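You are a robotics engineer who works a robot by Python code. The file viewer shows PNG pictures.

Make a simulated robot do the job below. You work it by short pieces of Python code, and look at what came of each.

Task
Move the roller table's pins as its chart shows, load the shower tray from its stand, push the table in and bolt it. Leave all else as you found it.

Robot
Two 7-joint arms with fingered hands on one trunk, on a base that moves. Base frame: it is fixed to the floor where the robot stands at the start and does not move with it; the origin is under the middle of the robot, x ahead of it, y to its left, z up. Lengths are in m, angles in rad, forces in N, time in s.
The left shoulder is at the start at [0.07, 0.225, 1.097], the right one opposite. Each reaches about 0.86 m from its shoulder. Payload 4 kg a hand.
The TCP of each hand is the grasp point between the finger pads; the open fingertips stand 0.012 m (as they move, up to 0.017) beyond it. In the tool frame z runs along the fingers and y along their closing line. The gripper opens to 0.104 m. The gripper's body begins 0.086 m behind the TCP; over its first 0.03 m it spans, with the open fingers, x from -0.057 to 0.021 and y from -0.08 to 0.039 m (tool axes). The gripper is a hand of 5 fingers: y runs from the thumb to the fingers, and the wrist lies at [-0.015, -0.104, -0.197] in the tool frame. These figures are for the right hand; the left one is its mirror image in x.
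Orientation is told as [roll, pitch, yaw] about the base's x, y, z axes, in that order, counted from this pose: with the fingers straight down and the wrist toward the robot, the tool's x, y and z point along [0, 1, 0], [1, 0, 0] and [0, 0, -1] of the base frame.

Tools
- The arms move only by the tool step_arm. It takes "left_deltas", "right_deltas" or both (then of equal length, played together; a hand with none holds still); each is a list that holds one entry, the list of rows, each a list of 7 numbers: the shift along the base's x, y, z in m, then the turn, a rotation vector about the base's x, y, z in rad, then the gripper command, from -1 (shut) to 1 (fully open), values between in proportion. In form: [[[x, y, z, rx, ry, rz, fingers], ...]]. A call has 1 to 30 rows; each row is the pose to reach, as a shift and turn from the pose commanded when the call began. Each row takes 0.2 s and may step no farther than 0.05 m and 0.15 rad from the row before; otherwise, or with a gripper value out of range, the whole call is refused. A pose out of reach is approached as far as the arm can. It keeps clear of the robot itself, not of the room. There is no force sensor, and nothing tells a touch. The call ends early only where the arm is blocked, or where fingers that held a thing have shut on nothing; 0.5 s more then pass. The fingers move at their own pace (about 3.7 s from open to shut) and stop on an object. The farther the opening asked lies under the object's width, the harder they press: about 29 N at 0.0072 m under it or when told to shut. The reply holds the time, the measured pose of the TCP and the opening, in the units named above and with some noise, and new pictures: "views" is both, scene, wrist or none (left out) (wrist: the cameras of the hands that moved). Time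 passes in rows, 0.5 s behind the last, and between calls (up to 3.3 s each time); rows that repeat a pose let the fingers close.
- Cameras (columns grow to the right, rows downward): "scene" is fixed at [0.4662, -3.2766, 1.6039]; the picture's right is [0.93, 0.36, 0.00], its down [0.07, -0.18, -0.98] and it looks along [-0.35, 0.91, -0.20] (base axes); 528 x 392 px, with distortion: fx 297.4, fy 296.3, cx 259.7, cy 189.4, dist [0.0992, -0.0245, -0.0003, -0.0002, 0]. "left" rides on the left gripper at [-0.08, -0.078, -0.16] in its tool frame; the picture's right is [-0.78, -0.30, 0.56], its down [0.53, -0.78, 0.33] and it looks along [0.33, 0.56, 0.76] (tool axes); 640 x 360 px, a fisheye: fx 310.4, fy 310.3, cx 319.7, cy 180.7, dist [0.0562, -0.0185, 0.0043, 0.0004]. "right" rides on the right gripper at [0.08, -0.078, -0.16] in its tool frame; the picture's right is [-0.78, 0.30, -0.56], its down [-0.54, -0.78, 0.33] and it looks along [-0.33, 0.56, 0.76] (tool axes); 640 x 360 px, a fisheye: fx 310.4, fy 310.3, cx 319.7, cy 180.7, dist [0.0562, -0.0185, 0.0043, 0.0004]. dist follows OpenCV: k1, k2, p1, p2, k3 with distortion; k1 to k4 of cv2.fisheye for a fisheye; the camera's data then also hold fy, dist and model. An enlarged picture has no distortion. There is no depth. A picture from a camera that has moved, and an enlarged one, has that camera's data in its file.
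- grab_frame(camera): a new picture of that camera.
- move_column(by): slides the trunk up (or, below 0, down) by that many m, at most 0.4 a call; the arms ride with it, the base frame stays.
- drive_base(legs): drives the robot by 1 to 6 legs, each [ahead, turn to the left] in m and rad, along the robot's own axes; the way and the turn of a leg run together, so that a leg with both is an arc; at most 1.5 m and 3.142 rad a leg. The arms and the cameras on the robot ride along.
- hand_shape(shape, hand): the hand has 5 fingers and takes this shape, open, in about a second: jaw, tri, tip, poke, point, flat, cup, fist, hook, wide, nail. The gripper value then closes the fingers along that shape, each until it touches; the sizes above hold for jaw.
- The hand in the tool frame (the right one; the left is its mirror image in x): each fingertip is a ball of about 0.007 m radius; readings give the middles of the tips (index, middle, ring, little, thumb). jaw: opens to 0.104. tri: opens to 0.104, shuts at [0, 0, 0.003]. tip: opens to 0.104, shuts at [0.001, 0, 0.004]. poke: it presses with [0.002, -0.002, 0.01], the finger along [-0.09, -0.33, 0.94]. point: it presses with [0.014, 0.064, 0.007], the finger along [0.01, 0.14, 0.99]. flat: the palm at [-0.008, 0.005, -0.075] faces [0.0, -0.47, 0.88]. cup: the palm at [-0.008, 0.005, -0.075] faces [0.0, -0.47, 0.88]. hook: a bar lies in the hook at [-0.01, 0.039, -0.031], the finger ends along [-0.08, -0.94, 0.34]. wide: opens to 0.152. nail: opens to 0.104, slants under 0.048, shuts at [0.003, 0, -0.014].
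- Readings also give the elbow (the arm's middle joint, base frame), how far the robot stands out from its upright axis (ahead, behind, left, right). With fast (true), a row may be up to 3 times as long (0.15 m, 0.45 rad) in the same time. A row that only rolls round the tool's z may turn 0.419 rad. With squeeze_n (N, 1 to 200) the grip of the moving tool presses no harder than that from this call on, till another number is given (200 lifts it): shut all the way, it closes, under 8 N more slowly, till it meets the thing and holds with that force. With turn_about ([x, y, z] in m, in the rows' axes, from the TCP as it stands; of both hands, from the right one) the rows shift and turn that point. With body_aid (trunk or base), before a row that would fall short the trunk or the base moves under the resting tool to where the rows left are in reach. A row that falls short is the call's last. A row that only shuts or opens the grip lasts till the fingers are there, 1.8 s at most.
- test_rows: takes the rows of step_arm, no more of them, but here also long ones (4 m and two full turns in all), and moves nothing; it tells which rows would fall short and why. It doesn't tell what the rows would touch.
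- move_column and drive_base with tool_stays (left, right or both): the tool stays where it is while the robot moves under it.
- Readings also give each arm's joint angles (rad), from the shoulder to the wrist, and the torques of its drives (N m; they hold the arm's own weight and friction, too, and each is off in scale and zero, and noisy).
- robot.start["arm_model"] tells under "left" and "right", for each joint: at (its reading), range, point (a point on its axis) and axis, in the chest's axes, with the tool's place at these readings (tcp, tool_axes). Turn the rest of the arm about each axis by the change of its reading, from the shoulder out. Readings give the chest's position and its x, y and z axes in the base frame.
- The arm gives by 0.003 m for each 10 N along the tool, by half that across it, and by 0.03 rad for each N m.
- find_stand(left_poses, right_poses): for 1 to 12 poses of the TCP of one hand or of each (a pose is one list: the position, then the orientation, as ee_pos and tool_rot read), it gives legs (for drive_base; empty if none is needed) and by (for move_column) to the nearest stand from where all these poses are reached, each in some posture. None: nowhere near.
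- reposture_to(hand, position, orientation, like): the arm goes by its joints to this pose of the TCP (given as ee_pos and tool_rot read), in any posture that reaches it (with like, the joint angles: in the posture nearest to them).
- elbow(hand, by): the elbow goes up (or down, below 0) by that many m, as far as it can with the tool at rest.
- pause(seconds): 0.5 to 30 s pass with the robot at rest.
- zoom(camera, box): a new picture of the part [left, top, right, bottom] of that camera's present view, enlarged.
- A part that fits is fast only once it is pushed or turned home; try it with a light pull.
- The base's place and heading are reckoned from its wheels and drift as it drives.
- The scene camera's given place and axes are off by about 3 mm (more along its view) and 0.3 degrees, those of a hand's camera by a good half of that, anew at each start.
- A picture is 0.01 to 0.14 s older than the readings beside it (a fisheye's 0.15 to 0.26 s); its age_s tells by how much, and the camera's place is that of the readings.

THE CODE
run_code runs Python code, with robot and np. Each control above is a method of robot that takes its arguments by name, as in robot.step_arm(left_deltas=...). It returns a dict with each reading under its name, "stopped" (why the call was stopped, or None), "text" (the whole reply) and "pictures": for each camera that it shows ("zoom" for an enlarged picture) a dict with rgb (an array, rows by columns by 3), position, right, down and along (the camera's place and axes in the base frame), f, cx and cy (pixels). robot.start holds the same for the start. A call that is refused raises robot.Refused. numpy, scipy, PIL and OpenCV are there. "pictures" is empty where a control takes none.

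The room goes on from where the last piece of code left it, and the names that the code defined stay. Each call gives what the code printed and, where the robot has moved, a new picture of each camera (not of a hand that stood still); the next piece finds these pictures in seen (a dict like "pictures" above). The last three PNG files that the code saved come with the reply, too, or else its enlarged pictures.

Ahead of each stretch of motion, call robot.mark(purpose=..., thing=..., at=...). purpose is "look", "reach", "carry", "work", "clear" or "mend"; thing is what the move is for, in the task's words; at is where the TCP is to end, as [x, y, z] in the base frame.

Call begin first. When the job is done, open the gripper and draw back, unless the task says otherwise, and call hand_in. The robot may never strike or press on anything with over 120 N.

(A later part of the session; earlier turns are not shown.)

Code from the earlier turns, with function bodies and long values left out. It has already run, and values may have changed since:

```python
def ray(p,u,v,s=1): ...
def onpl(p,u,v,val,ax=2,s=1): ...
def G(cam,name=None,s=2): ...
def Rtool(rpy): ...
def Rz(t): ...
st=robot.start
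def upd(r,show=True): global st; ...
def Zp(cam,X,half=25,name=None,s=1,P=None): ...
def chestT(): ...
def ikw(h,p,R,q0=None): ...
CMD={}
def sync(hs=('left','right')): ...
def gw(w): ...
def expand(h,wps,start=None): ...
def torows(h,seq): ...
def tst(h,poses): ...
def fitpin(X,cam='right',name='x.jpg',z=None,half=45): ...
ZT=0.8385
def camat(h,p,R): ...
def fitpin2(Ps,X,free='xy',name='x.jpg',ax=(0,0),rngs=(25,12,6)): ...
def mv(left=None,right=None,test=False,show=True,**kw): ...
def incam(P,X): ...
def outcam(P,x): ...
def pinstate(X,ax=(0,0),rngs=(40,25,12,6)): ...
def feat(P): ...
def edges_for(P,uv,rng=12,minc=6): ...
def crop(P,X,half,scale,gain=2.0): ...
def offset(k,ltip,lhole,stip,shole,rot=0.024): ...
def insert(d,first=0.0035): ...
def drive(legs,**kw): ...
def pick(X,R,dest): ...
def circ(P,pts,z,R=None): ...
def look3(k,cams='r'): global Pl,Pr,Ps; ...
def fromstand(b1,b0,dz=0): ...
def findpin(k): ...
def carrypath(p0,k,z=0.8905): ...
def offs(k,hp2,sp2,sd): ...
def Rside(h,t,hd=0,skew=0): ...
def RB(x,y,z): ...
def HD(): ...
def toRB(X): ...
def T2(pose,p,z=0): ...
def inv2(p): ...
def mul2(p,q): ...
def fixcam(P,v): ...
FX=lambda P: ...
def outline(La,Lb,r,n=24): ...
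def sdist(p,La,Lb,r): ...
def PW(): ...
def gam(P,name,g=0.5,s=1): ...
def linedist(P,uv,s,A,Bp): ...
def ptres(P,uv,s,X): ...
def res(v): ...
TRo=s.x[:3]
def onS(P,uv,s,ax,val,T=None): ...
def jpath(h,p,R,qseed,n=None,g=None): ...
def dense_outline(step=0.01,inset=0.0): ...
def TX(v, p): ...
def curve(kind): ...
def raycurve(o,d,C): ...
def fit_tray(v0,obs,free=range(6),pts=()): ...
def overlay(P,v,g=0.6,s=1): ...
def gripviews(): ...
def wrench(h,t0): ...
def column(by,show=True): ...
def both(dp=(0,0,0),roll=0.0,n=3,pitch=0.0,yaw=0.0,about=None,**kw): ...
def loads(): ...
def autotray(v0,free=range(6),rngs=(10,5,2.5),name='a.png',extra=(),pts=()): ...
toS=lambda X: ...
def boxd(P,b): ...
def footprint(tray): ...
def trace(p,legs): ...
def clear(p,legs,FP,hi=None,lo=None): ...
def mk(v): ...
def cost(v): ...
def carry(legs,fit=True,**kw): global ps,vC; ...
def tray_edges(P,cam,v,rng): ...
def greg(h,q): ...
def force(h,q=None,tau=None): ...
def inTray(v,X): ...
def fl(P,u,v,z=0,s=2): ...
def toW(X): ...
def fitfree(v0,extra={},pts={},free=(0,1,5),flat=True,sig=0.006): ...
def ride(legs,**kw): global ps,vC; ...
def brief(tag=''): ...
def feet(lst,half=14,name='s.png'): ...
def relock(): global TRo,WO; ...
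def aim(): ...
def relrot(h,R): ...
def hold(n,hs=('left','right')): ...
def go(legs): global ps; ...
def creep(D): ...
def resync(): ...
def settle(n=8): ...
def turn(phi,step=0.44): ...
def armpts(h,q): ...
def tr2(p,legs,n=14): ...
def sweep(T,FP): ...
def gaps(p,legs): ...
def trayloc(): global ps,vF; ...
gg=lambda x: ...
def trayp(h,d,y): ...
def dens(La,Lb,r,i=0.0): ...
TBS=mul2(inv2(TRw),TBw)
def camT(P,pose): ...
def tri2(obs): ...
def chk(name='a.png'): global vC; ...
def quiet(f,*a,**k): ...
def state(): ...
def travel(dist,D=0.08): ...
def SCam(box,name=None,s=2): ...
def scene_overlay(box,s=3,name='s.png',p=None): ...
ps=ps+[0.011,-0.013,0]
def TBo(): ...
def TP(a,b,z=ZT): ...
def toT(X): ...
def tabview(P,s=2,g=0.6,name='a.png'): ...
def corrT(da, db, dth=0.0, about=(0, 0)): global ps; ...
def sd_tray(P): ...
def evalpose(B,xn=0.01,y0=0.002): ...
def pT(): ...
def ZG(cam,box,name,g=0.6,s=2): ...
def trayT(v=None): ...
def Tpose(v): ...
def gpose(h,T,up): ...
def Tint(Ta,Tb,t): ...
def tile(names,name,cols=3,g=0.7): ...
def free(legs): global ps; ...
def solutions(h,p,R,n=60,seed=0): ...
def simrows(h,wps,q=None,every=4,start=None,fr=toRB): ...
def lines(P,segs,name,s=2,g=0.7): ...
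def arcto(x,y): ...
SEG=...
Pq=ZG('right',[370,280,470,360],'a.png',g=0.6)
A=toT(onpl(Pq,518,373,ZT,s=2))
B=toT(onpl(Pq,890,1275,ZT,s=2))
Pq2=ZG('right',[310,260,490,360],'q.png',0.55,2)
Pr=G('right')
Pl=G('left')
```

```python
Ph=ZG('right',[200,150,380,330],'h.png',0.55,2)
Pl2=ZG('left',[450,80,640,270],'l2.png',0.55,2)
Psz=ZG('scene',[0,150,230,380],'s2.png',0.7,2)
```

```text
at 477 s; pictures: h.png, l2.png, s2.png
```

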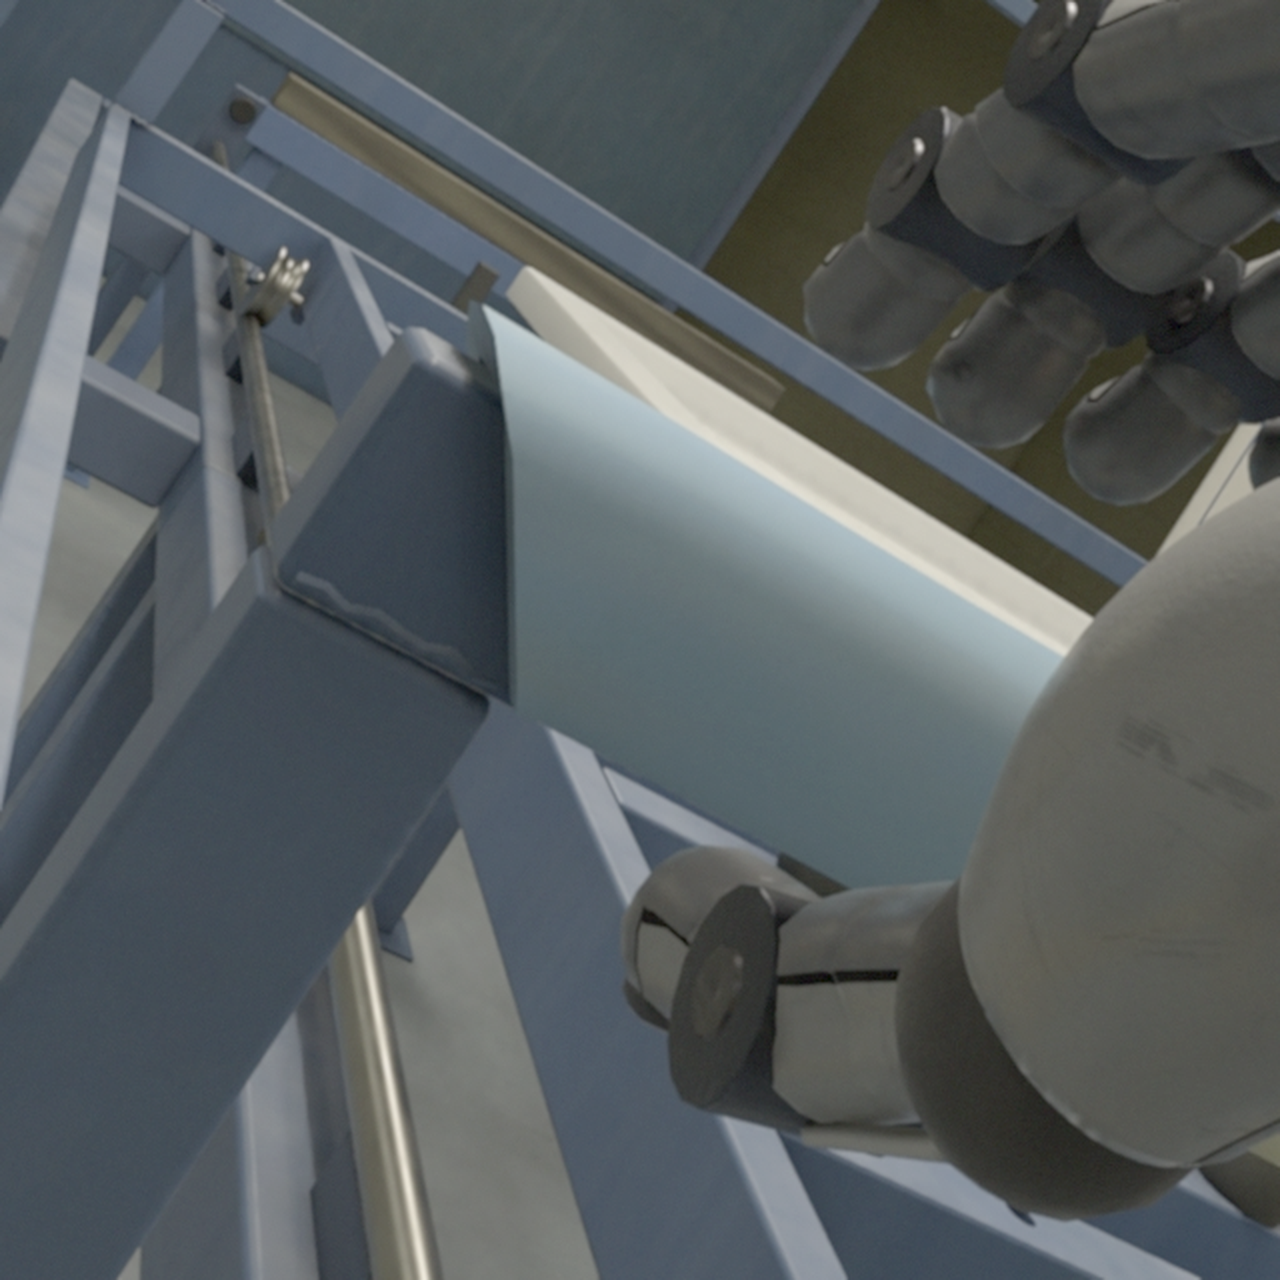

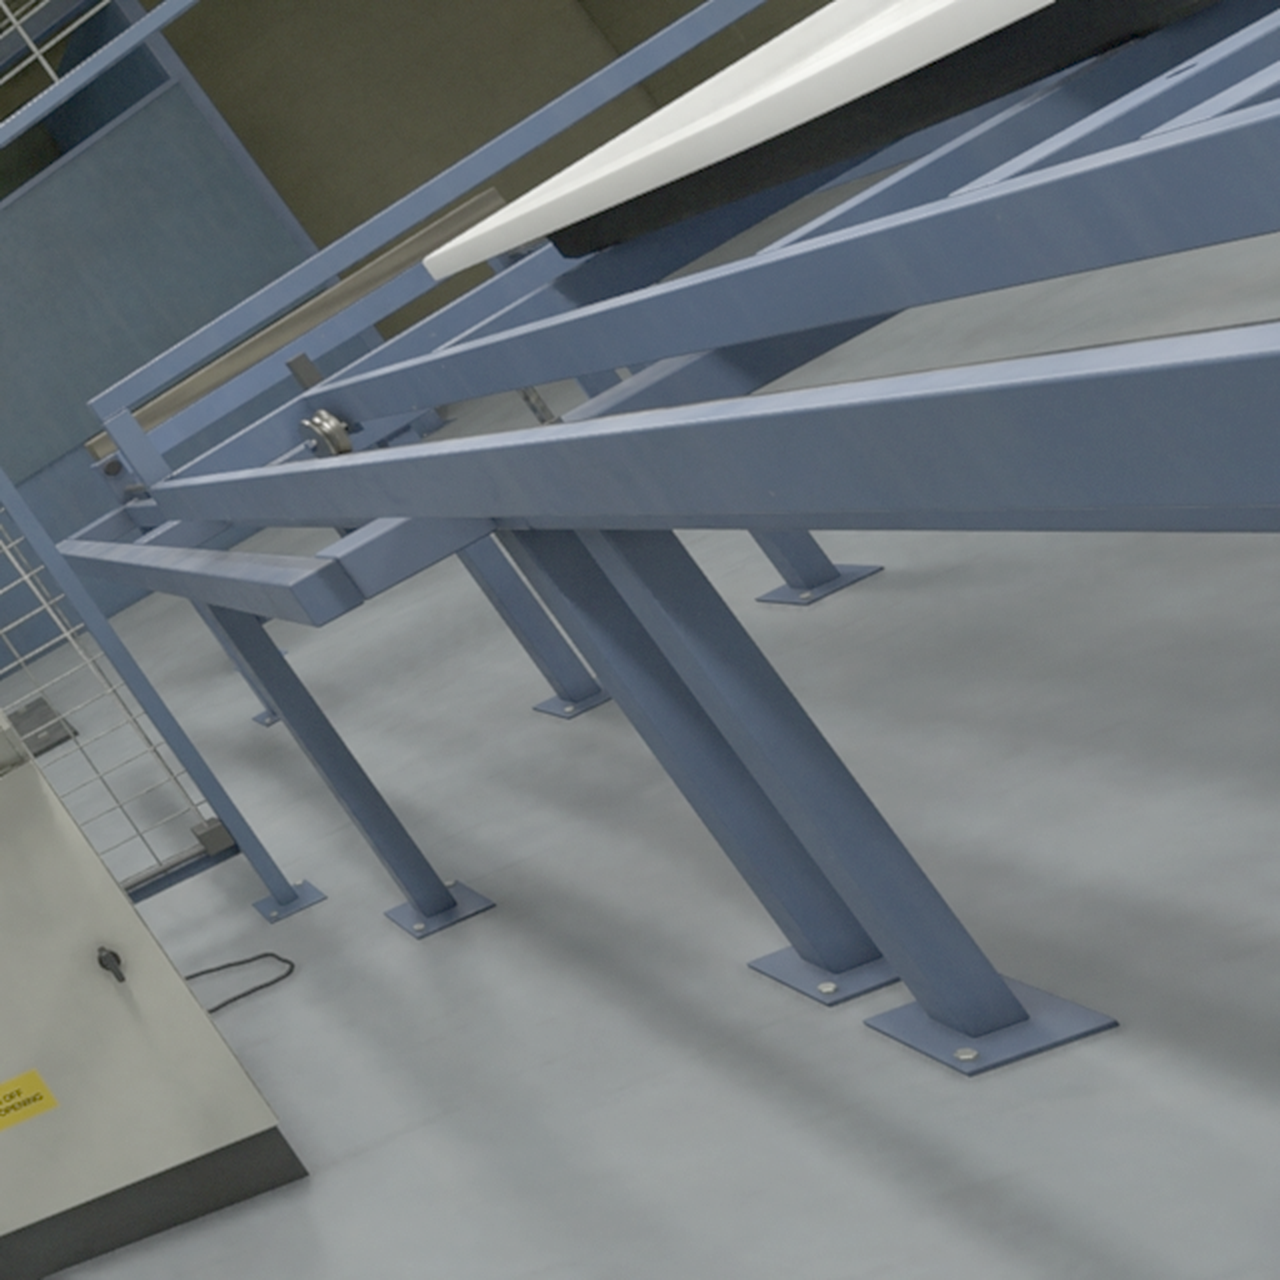

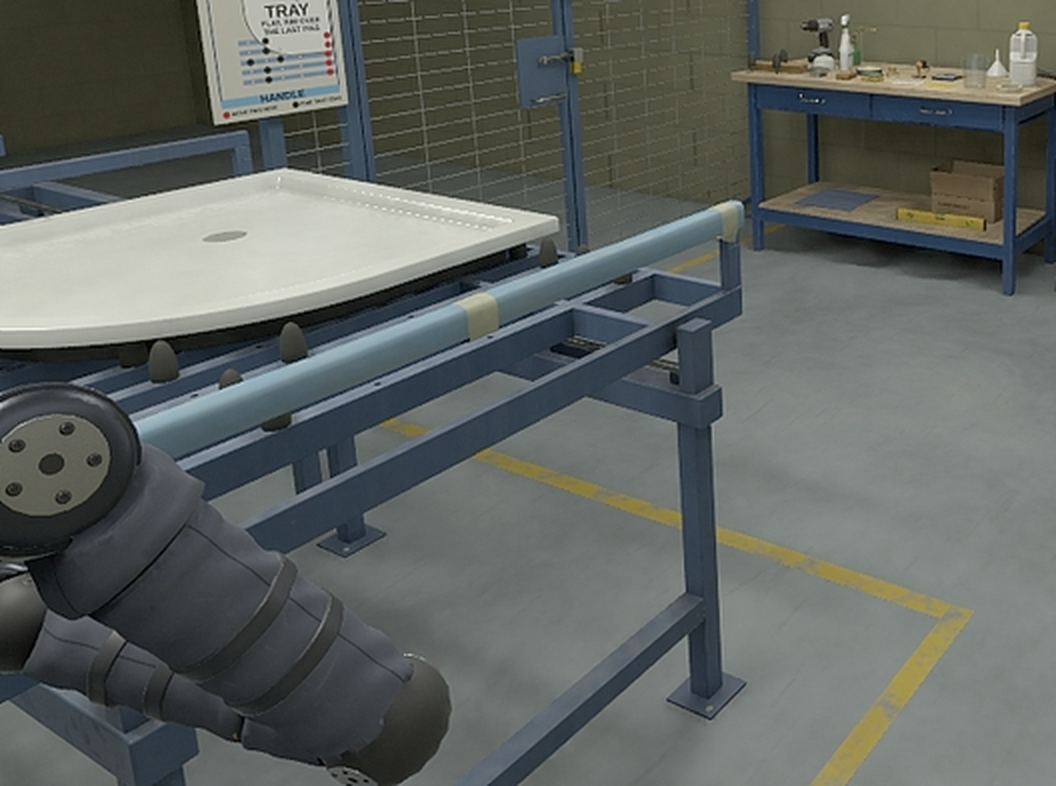

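```python
PhT=camT(Ph,inv2(TBo())); print(PhT['position'])
for a in (-0.72,-0.70,-0.68):
    print(a,[onpl(PhT,u,v,a,0,2)[1:].round(4) for u,v in [(255,560),(275,590),(488,710),(402,335),(0,945),(140,1250)]])
# tangent rays of the foam in the a-z plane
for u,v in [(490,308),(1060,655),(515,708),(780,858)]:
    o,d=ray(PhT,u,v,2); print((u,v),'slope',d[2]/d[0],[ (a,round(o[2]+(a-o[0])*d[2]/d[0],4), round(o[1]+(a-o[0])*d[1]/d[0],3)) for a in (-0.70,-0.69,-0.68)])
PlT=camT(Pl2,inv2(TBo()))
print('far-left top corner',tri2([(PhT,(110,103),2),(PlT,(150,489),2)]))
print('wheel',tri2([(PhT,(275,285),2),(PlT,(325,432),2)]))
print('rubber stop',tri2([(PhT,(241,110),2),(PlT,(114,467),2)]))
print('stop plate?',tri2([(PhT,(487,270),2),(PlT,(297,358),2)]))
print('tray corner',tri2([(PhT,(527,268),2),(PlT,(424,260),2)]))
print('legA plate',onpl(PlT,866,1022,0,2,2),onpl(PlT,970,1074,0,2,2),onpl(PlT,1118,1024,0,2,2))
print('plinth',onpl(PlT,307,1175,0,2,2),onpl(PlT,45,1279,0,2,2))
```

```text
[-1.0125  1.3814  1.0514]
-0.72 [array([1.3231, 0.977 ]), array([1.3182, 0.9745]), array([1.2803, 0.9736]), array([1.3235, 1.0158]), array([1.3227, 0.9116]), array([1.2794, 0.8785])]
-0.7 [array([1.3191, 0.9719]), array([1.3138, 0.9693]), array([1.2734, 0.9683]), array([1.3196, 1.0134]), array([1.3187, 0.902 ]), array([1.2724, 0.8667])]
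-0.68 [array([1.3151, 0.9668]), array([1.3095, 0.964 ]), array([1.2665, 0.963 ]), array([1.3156, 1.011 ]), array([1.3147, 0.8924]), array([1.2654, 0.8549])]
(490, 308) slope -0.0871141725316092 [(-0.7, np.float64(1.0242), np.float64(1.31)), (-0.69, np.float64(1.0233), np.float64(1.308)), (-0.68, np.float64(1.0224), np.float64(1.306))]
(1060, 655) slope -0.08557077573916383 [(-0.7, np.float64(1.0247), np.float64(1.188)), (-0.69, np.float64(1.0238), np.float64(1.182)), (-0.68, np.float64(1.0229), np.float64(1.176))]
(515, 708) slope -0.25831873705978664 [(-0.7, np.float64(0.9707), np.float64(1.27)), (-0.69, np.float64(0.9681), np.float64(1.266)), (-0.68, np.float64(0.9655), np.float64(1.263))]
(780, 858) slope -0.26232836621417516 [(-0.7, np.float64(0.9694), np.float64(1.214)), (-0.69, np.float64(0.9668), np.float64(1.208)), (-0.68, np.float64(0.9642), np.float64(1.203))]
far-left top corner (array([0.9892, 1.3392, 0.8498]), np.float64(0.0044))
wheel (array([0.9081, 1.1277, 0.7948]), np.float64(0.0022))
rubber stop (array([2.167 , 1.152 , 0.8262]), np.float64(0.0066))
stop plate? (array([2.167 , 0.6963, 0.8169]), np.float64(0.0068))
tray corner (array([0.7896, 0.9631, 0.9395]), np.float64(0.0037))
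legA plate [0.5137 1.1612 0.    ] [0.3946 1.1612 0.    ] [0.3936 1.0457 0.    ]
plinth [0.6055 1.7263 0.    ] [0.5967 2.1004 0.    ]
at 477 s; pictures: none, as the robot has not moved
```

```python
PrT=camT(Pr,inv2(TBo())); PlF=camT(Pl,inv2(TBo()))
print('desk corner',tri2([(PrT,(260,277),2),(PlF,(891,365),2)]))
print('desk corner L',tri2([(PrT,(74,146),2),(PlF,(683,489),2)]))
print('desk back',tri2([(PrT,(341,215),2),(PlF,(840,288),2)]))
```

```text
desk corner (array([0.4226, 1.7148, 0.8158]), np.float64(0.0035))
desk corner L (array([0.4133, 2.2964, 0.8159]), np.float64(0.0012))
desk back (array([0.8905, 1.7166, 1.0205]), np.float64(0.0085))
at 477 s; pictures: none, as the robot has not moved
```

```python
RH=Rz(TBo()[2])@Rtool([0,-1.05,0]); zt=np.array([np.sin(1.05),0,-np.cos(1.05)])
Cb=np.array([-0.685,1.222,0.995])
pre=TP(*(Cb-0.075*zt)); gr=TP(*(Cb+0.018*zt))
print(tst('right',[(pre,RH),(gr,RH),(TP(*(Cb+0.018*zt+[0.17,0,0])),RH)]))
robot.mark(purpose='reach',thing='table handle',at=[float(x) for x in gr])
mv(right=[(pre,RH,1.0,7)])
Pr=G('right'); lines(Pr,SEG,'r.png',2,0.6); brief()
```

```text
every row is in reach
478.8 right [-0.8014, -2.8215, 1.0313] err [-0.3 -0.4 -1. ] rerr [ 0.003 -0.003  0.004] w 0.0991 q [-0.18, 0.639, 0.019, 2.063, -0.572, -0.286, 1.171] el [-0.275, -2.8062, 0.985] tau [4.53, 8.49, 3.97, 5.95, -0.2, 0.77, 0.11]
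 478.8 None tilt 0.0 -0.0001 cz 1.2507 | l err [-0.  0.  0.] F [-6.  3. -4.] | r err [ 0.  0. -1.] F [ 3. -1. -2.]
at 479 s; pictures: scene, right, r.png
```

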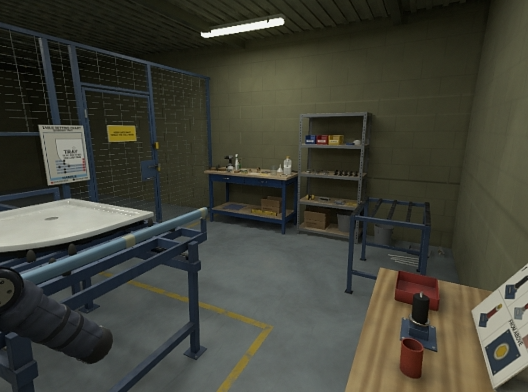

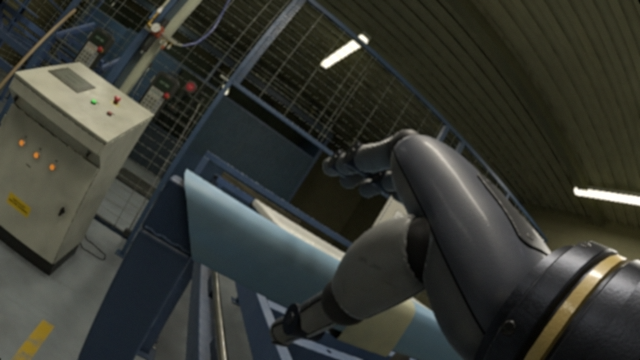

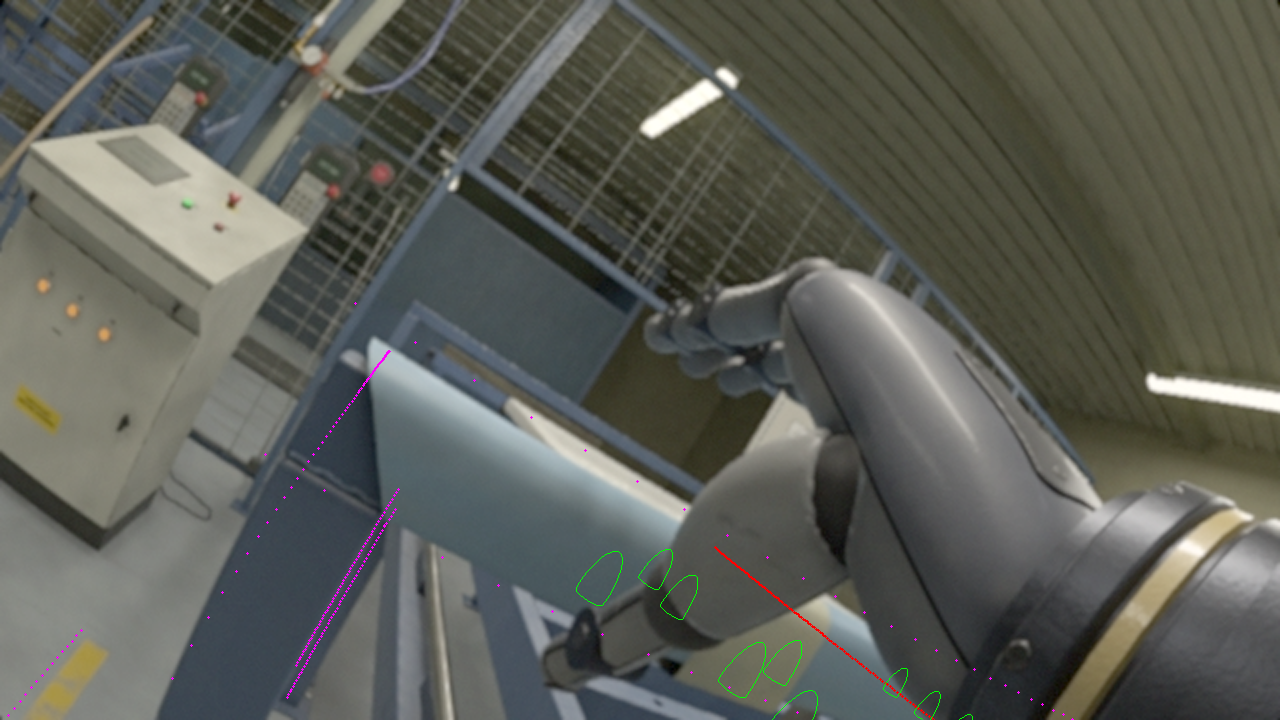

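```python
PrT=camT(Pr,inv2(TBo()))
print(tri2([(PhT,(488,710),2),(PrT,(378,514),2)]),tri2([(PhT,(275,590),2),(PrT,(281,459),2)]),tri2([(PhT,(483,305),2),(PrT,(372,338),2)]))
for u,v in [(380,341),(660,510),(386,519),(540,600)]:
    o,d=ray(PrT,u,v,2); print((u,v),[ (a,round(float(o[2]+(a-o[0])*d[2]/d[0]),4)) for a in (-0.70,-0.69,-0.68)])
```

```text
(array([-0.7049,  1.275 ,  0.9693]), np.float64(0.0003)) (array([-0.7076,  1.3151,  0.9701]), np.float64(0.0011)) (array([-0.6933,  1.3099,  1.0223]), np.float64(0.0011))
(380, 341) [(-0.7, 1.0226), (-0.69, 1.0216), (-0.68, 1.0207)]
(660, 510) [(-0.7, 1.0237), (-0.69, 1.0228), (-0.68, 1.0219)]
(386, 519) [(-0.7, 0.9672), (-0.69, 0.9637), (-0.68, 0.9603)]
(540, 600) [(-0.7, 0.9669), (-0.69, 0.9635), (-0.68, 0.9601)]
at 479 s; pictures: none, as the robot has not moved
```

```python
Cb=np.array([-0.686,1.222,0.993]); gr=TP(*(Cb+0.018*zt))
mv(right=[(gr,RH,0.8,4),(gr,RH,-1,1)]); brief('grip')
print(st['right_fingertips'])
robot.mark(purpose='work',thing='push the table in',at=[float(x) for x in TP(0.48,1.222,0.984)])
EA=Rz(TBo()[2])@np.array([1.,0,0])
mv(right=[(gr+0.006*EA,RH,-1,1),(gr+0.05*EA,RH,-1,4)]); brief('push')
Pr=G('right'); lines(Pr,SEG,'r.png',2,0.6)
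Psz2=ZG('scene',[0,150,230,380],'s2.png',0.7,2)
```

```text
483.5 right [-0.881, -2.8097, 0.9841] err [-0.9  0.4  0.1] rerr [ 0.01  -0.     0.005] w 0.0556 q [0.07, 0.457, -0.042, 1.702, -0.663, -0.094, 1.107] el [-0.349, -2.8494, 0.9561] tau [9.41, 7.48, 4.09, 7.23, 0.18, 0.7, 0.4]
grip 483.5 None tilt -0.0007 -0.0001 cz 1.2497 | l err [ 0.  1. -0.] F [-7.  3. -5.] | r err [ 1. -0.  0.] F [ 4.  0. -4.]
[[0.0048, 0.022, 0.0026], [-0.0096, 0.01, 0.0014], [-0.0279, 0.0179, -0.0009], [-0.0427, 0.0342, -0.0127], [0.0015, -0.0374, 0.0044]]
485.2 right [-0.9357, -2.8024, 0.9835] err [-6.1  0.8 -0.5] rerr [ 0.01  -0.001  0.005] w 0.0541 q [0.246, 0.422, -0.091, 1.508, -0.658, -0.052, 1.08] el [-0.4012, -2.8531, 0.963] tau [7.97, 7.54, 2.11, 7.13, 0.51, 0.79, 0.57]
push 485.2 None tilt -0.0022 -0.0001 cz 1.251 | l err [ 3. -2. -2.] F [-8.  5. -5.] | r err [ 6.  0. -1.] F [16. -1. -2.]
at 485 s; pictures: scene, right, r.png, s2.png
```

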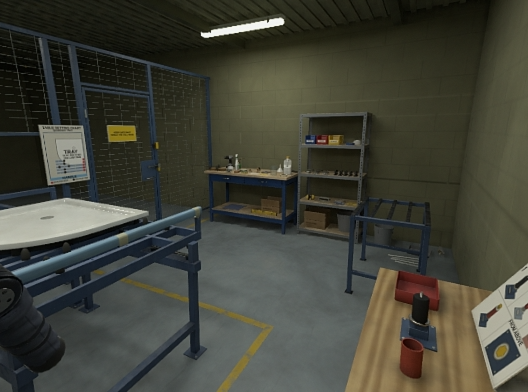

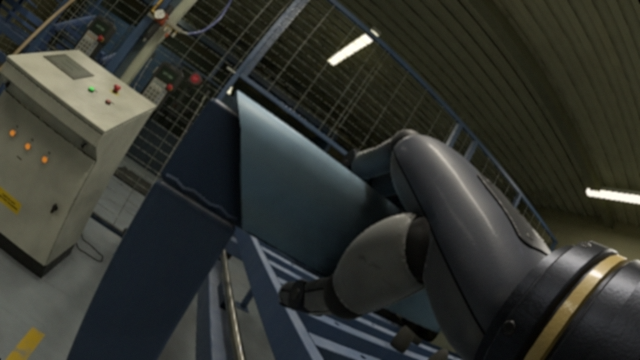

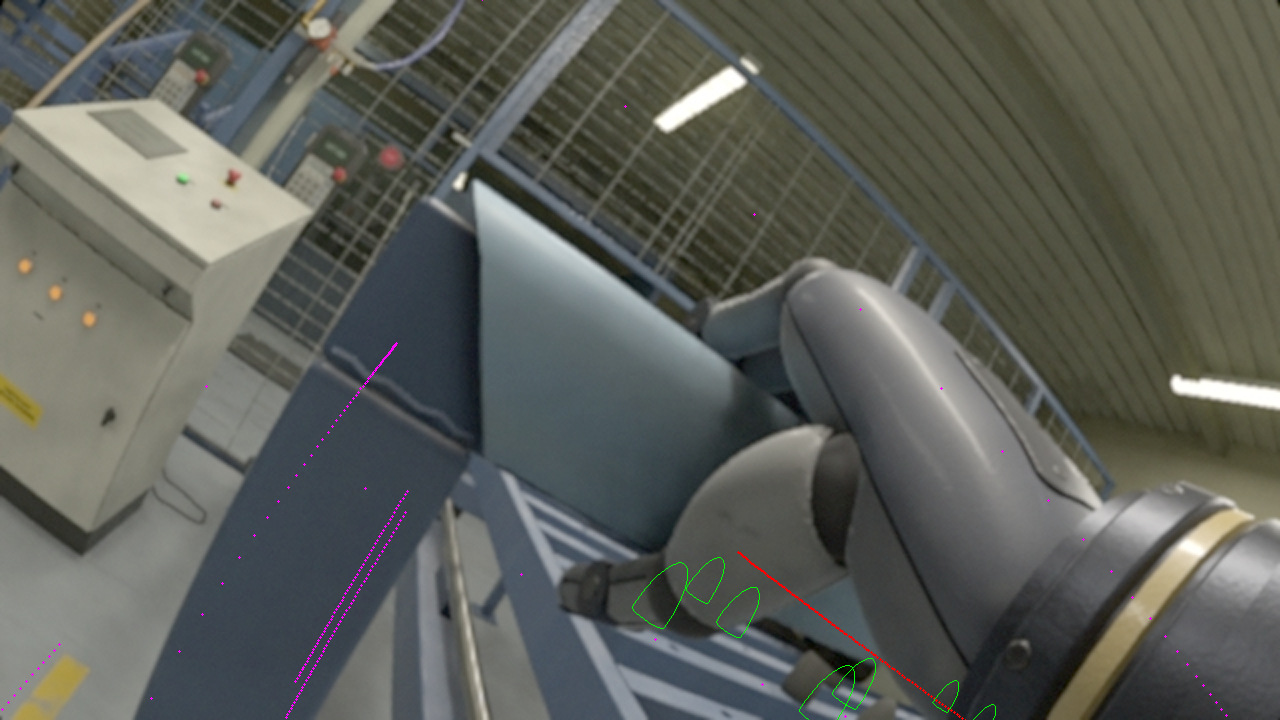

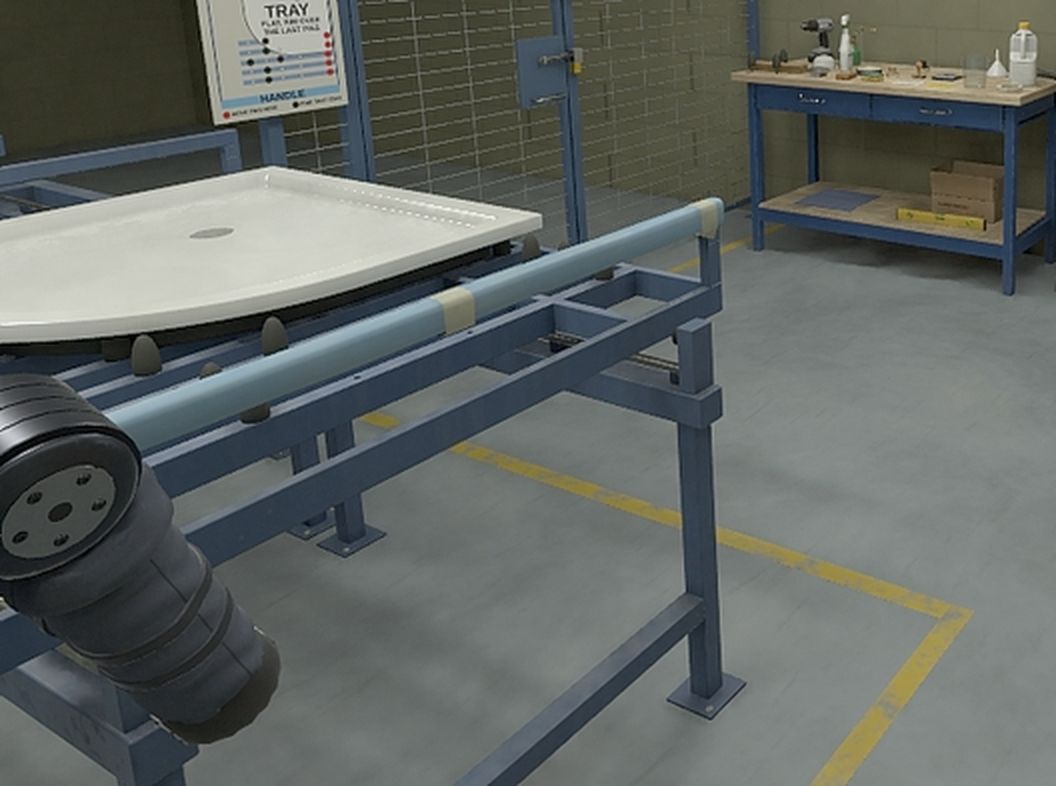

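```python
r_=robot.grab_frame(camera='left'); print([k for k in r_][:40])
if 'right_ee_pos' in r_: upd(r_,False); brief()
p0=CMD['right'][0]; x0=toRB(p0)[0]; print(toRB(p0))
for x in (0.84,0.86,0.88,0.42,0.38,0.34,0.30):
    print(x,tst('right',[(p0+(x-x0)*t*EA,RH) for t in np.linspace(0.1,1,10)]))
print([j['range'] for j in robot.start['arm_model']['right']['joints']] if 'joints' in robot.start['arm_model']['right'] else robot.start['arm_model']['right'])
```

```text
['stopped', 'text', 'taken', 'pictures']
[ 0.6888 -0.3367  0.984 ]
0.84 every row is in reach
0.86 every row is in reach
0.88 right hand would fall short: row 10 (row 10: the arm is stretched; short by 0.017 m and 0.0 rad; the last pose is in reach with the trunk moved by -0.05 m; with body_aid the robot looks for a place from which the rows are in reach)
0.42 every row is in reach
0.38 every row is in reach
0.34 every row is in reach
0.3 every row is in reach
{'at': [1.27549, 0.96133, -0.84247, 1.94796, -2.05879, 1.64567, -2.3651], 'range': [[-1.15192, 2.96706], [-0.40143, 2.56563], [-2.56563, 2.56563], [0.03491, 2.51327], [-2.86234, 2.86234], [-2.00713, 2.00713], [-3.00197, 3.00197]], 'point': [[0.0698, -0.155, 0.0001], [0.0698, -0.225, 0.0001], [0.124, -0.3061, -0.0164], [0.2661, -0.487, -0.0457], [0.3339, -0.4297, 0.003], [0.444, -0.2823, 0.1059], [0.4771, -0.2823, 0.0619]], 'axis': [[0.0, -1.0, 0.0], [-0.2908, 0.0, -0.9568], [0.5477, -0.8199, -0.1665], [-0.3051, -0.381, 0.8728], [0.5225, 0.6993, 0.4879], [-0.5603, 0.7129, -0.4218], [0.6018, 0.0005, -0.7986]], 'slides': [False, False, False, False, False, False, False], 'tcp': [0.5485, -0.2672, -0.0914], 'tool_axes': [[-0.0008, 1.0, 0.0], [1.0, 0.0008, 0.0], [0.0, 0.0, -1.0]]}
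at 485 s; pictures: scene
```

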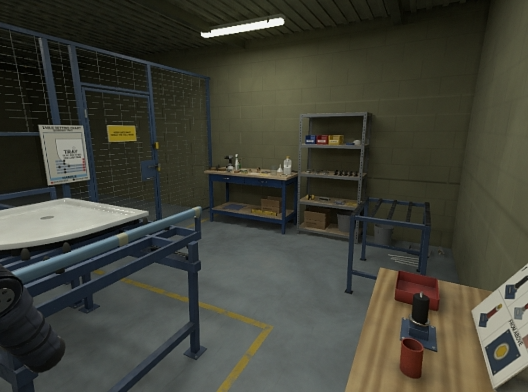

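```python
def stroke(d,n,lat=0.0):
    p0,R,g=CMD['right']; e=Rz(TBo()[2])@np.array([d,lat,0])
    mv(right=[(p0+e*(1-np.cos(np.pi*i/n))/2,R,-1,1) for i in range(1,n+1)]); brief('stroke')
simrows('right',[(p0+(0.33-x0)*EA,RH,-1,12)])
robot.mark(purpose='work',thing='push the table in',at=[float(x) for x in TP(0.48,1.222,0.984)])
stroke(0.15,11)
print(toRB(CMD['right'][0]),toT(CMD['right'][0]), st['right_fingertips'])
```

```text
right 0 [ 0.13  0.44 -0.06  1.65 -0.65 -0.1   1.09] 0.0 el [ 0.13 -0.37  0.96] wr [ 0.44 -0.35  0.99]
right 4 [-0.27  0.43  0.11  2.01 -0.66 -0.09  1.1 ] 0.0 el [ 0.01 -0.37  0.96] wr [ 0.32 -0.35  0.99]
right 8 [-0.66  0.24  0.33  2.25 -0.69  0.11  1.08] 0.0 el [-0.11 -0.31  0.99] wr [ 0.2  -0.35  0.99]
right 11 [-0.91  0.01  0.49  2.33 -0.64  0.4   1.04] 0.0 el [-0.18 -0.24  1.04] wr [ 0.11 -0.35  0.99]
487.9 right [-1.0773, -2.7837, 0.9812] err [ 0.8 -1.2 -2.8] rerr [0.014 0.004 0.003] w 0.0529 q [0.805, 0.15, 0.18, 0.654, -0.833, 0.33, 0.794] el [-0.5648, -2.9081, 1.038] tau [23.95, 4.47, 0.77, 11.07, 1.27, 1.43, 0.59]
stroke 487.9 None tilt 0.0 0.0001 cz 1.2498 | l err [ 1. -1.  0.] F [-6.  3. -5.] | r err [-1.  1. -3.] F [ 11.   0. -12.]
[ 0.8407 -0.334   0.984 ] [-0.4704  1.222   0.984 ] [[0.0053, 0.0182, 0.0008], [-0.0101, 0.0063, 0.0015], [-0.0273, 0.0146, -0.0015], [-0.0416, 0.0327, -0.0128], [0.0008, -0.0363, 0.005]]
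at 488 s; pictures: scene, right
```

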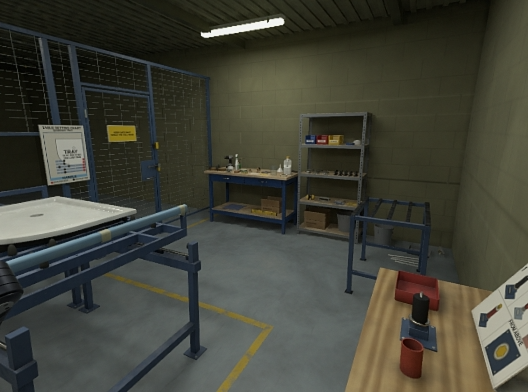

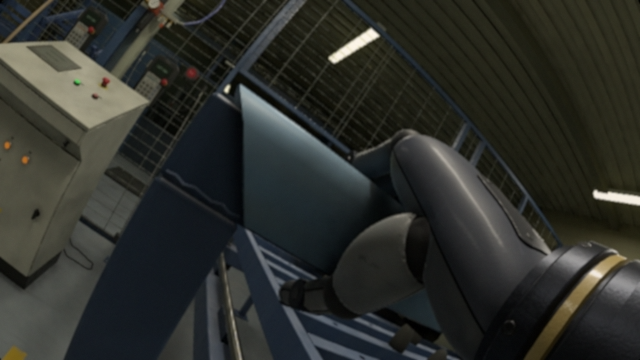

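```python
def under(d,t=0.0):
    global ps
    p0=ps.copy(); c0=CMD['right']; drive([[d,t]],tool_stays='right'); print('odom T',mul2(inv2(TBo()),st['robot x, y, heading']))
    ps=mul2(inv2(TRo),st['robot x, y, heading']); relock(); print('pT',pT(),'tool shift',(np.array(st['right_ee_pos'])-c0[0]).round(4))
    resync(); brief('under')
    if st['stopped']: raise RuntimeError(st['stopped'])
under(0.5)
print(toRB(CMD['right'][0]),toT(CMD['right'][0]), st['right_fingertips'])
Pl=G('left'); lines(Pl,SEG,'l.png',2,0.6)
Pl3=ZG('left',[460,100,640,280],'l2.png',0.55,2)
```

```text
stopped None t 498.1 base [-0.7733, -3.1579, 2.999] chest [-0.7716, -3.1615, 1.2504]
left [-1.2823, -3.336, 1.0301] [-0.006, -1.002, 3.0] w 0.0515 q [-0.368, 0.579, -0.147, 2.368, -0.787, -0.536, 1.189] el [-0.8186, -3.5599, 0.9875] tau [3.67, 7.32, 2.58, 6.46, -0.69, 0.35, 0.01]
right [-1.0646, -2.7836, 0.9823] [-0.036, -1.058, 3.034] w 0.0529 q [-0.855, 0.002, 0.483, 2.313, -0.735, 0.398, 1.093] el [-0.5719, -2.9516, 1.0225] tau [-2.89, 3.74, 3.41, 9.82, 1.55, 0.29, 0.53]
odom T [-0.8242  1.5517 -0.004 ]
pT [-0.8242  1.5517 -0.004 ] tool shift [ 0.0135 -0.0011 -0.0017]
under 498.1 None tilt -0.0006 -0.0004 cz 1.2504 | l err [1. 1. 0.] F [-6.  3. -5.] | r err [-0. -1.  0.] F [ -8.   5. -12.]
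[ 0.3416 -0.328   0.9818] [-0.4839  1.2223  0.9818] [[0.0047, 0.0187, 0.0012], [-0.011, 0.0056, 0.0003], [-0.0285, 0.0149, -0.0009], [-0.0424, 0.0332, -0.0125], [0.0008, -0.0363, 0.005]]
at 498 s; pictures: scene, right, left, l.png, l2.png
```

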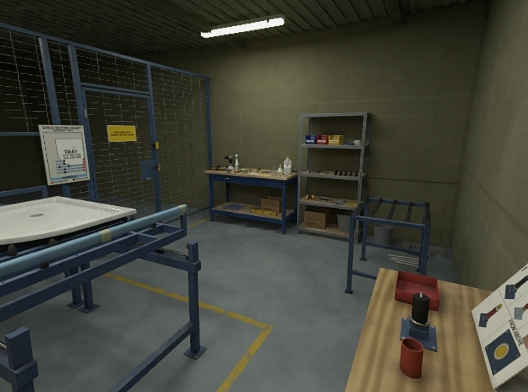

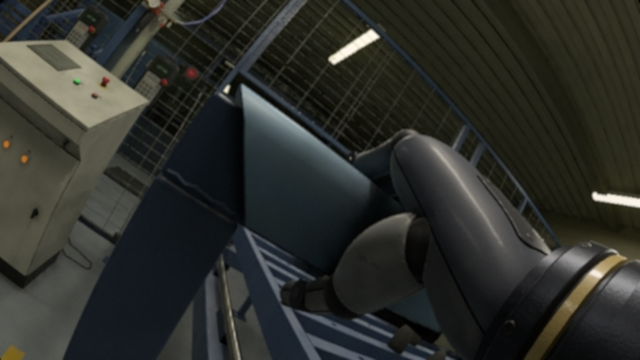

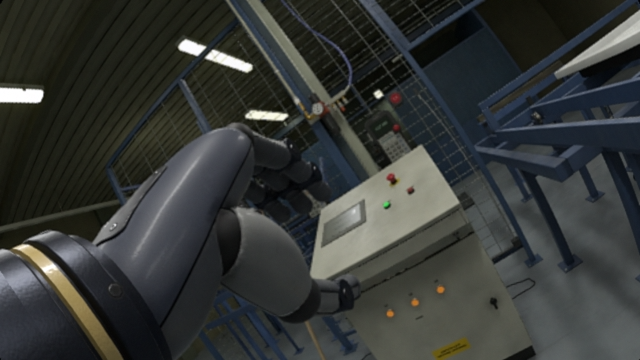

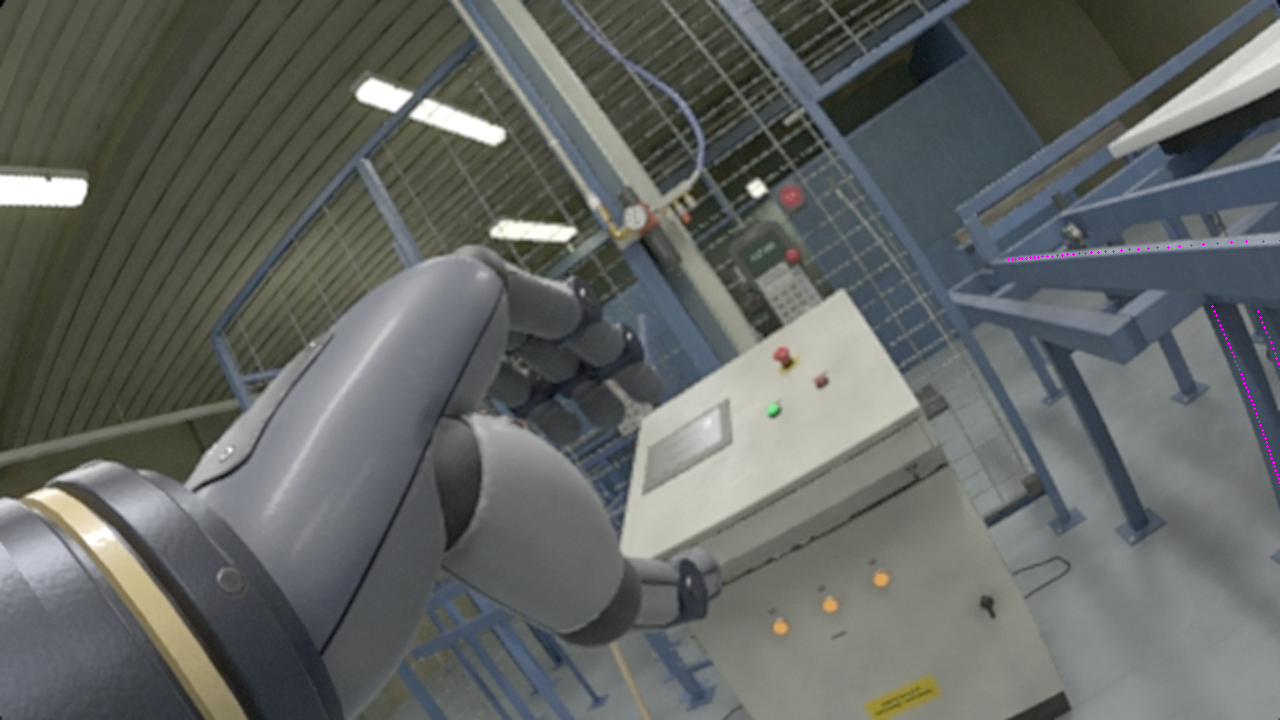

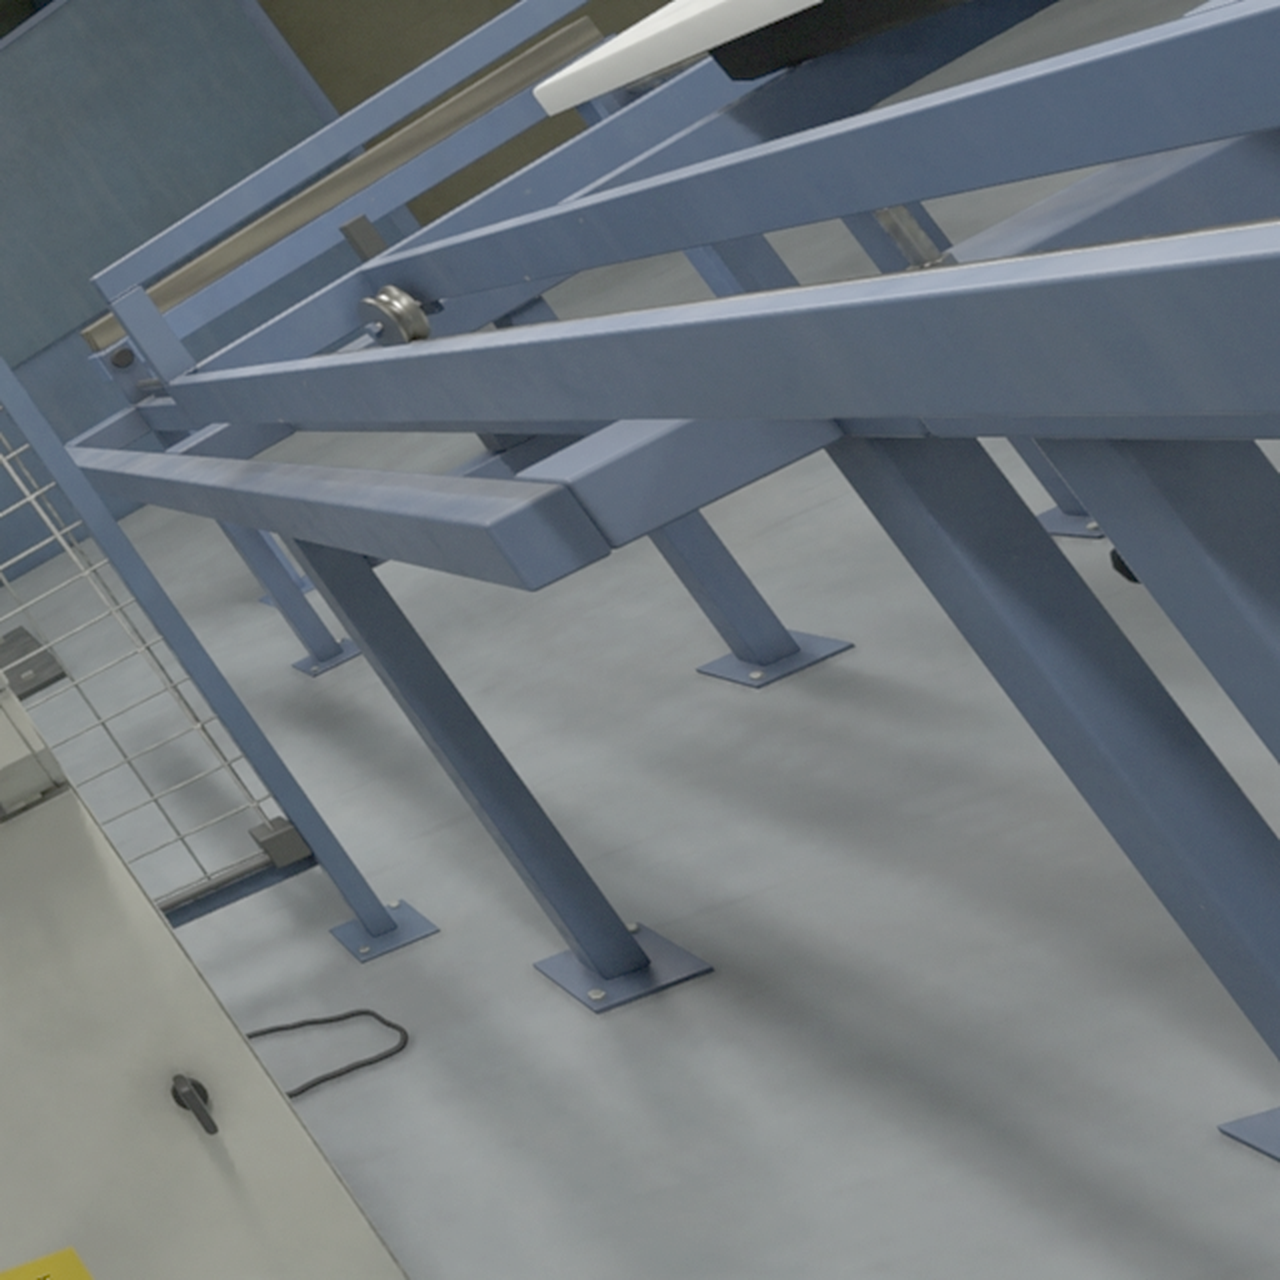

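```python
ps=mul2(TBS,np.array([-0.811,1.556,0.0])); relock(); print(pT(), toT(CMD['right'][0]))
P3=camT(Pl3,inv2(TBo()))
for nm,a,b in [('legC fl',(385,914),(534,966)),('legC nl',(420,937),(598,1011)),('legC nr',(495,904),(713,968)),('fence nl',(273,923),(361,962)),('legB fl',(748,965),(1219,1129))]:
    print(nm,onpl(PlT,*a,0,2,2),onpl(P3,*b,0,2,2))
print('beam',onpl(P3,170,384,ZT,2,2),onpl(P3,1279,257,ZT,2,2),'before',onpl(PlT,152,490,ZT,2,2),onpl(PlT,1279,355,ZT,2,2))
print('side beam corner',tri2([(PlT,(292,585),2),(P3,(490,527),2)]))
print('rubber',tri2([(PhT,(241,110),2),(PlT,(114,467),2),(P3,(123,357),2)]),tri2([(PhT,(241,110),2),(P3,(123,357),2)]))
print('plate',tri2([(PhT,(487,270),2),(P3,(351,223),2)]),tri2([(PlT,(297,358),2),(P3,(351,223),2)]))
print('rod',tri2([(PlT,(549,423),2),(P3,(928,266),2)]))
Pz=Zp('left',TP(2.17,1.15,0.826),25,'z1.png',2)
Pz2=ZG('left',[580,90,640,150],'z2.png',0.55,2)
Pz3=ZG('left',[580,140,640,200],'z3.png',0.55,2)
```

```text
[-0.811  1.556  0.   ] [-0.4694  1.228   0.9818]
legC fl [1.1674 1.3842 0.    ] [1.1649 1.4028 0.    ]
legC nl [1.0513 1.3797 0.    ] [1.0479 1.3989 0.    ]
legC nr [1.0523 1.2661 0.    ] [1.0486 1.2835 0.    ]
fence nl [1.3109 1.5255 0.    ] [1.3115 1.5463 0.    ]
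legB fl [0.6791 1.1637 0.    ] [0.6786 1.1798 0.    ]
beam [1.2197 1.3475 0.8385] [0.0238 1.3373 0.8385] before [1.0264 1.3306 0.8385] [-0.4701  1.3223  0.8385]
side beam corner (array([0.645 , 1.3401, 0.6771]), np.float64(0.0062))
rubber (array([2.3095, 1.14  , 0.813 ]), np.float64(0.0136)) (array([2.3717, 1.1381, 0.81  ]), np.float64(0.0088))
plate (array([2.4209, 0.6426, 0.7952]), np.float64(0.0104)) (array([2.9491, 0.4463, 0.744 ]), np.float64(0.0073))
rod (array([0.6876, 1.0037, 0.6882]), np.float64(0.0049))
at 498 s; pictures: z1.png, z2.png, z3.png
```

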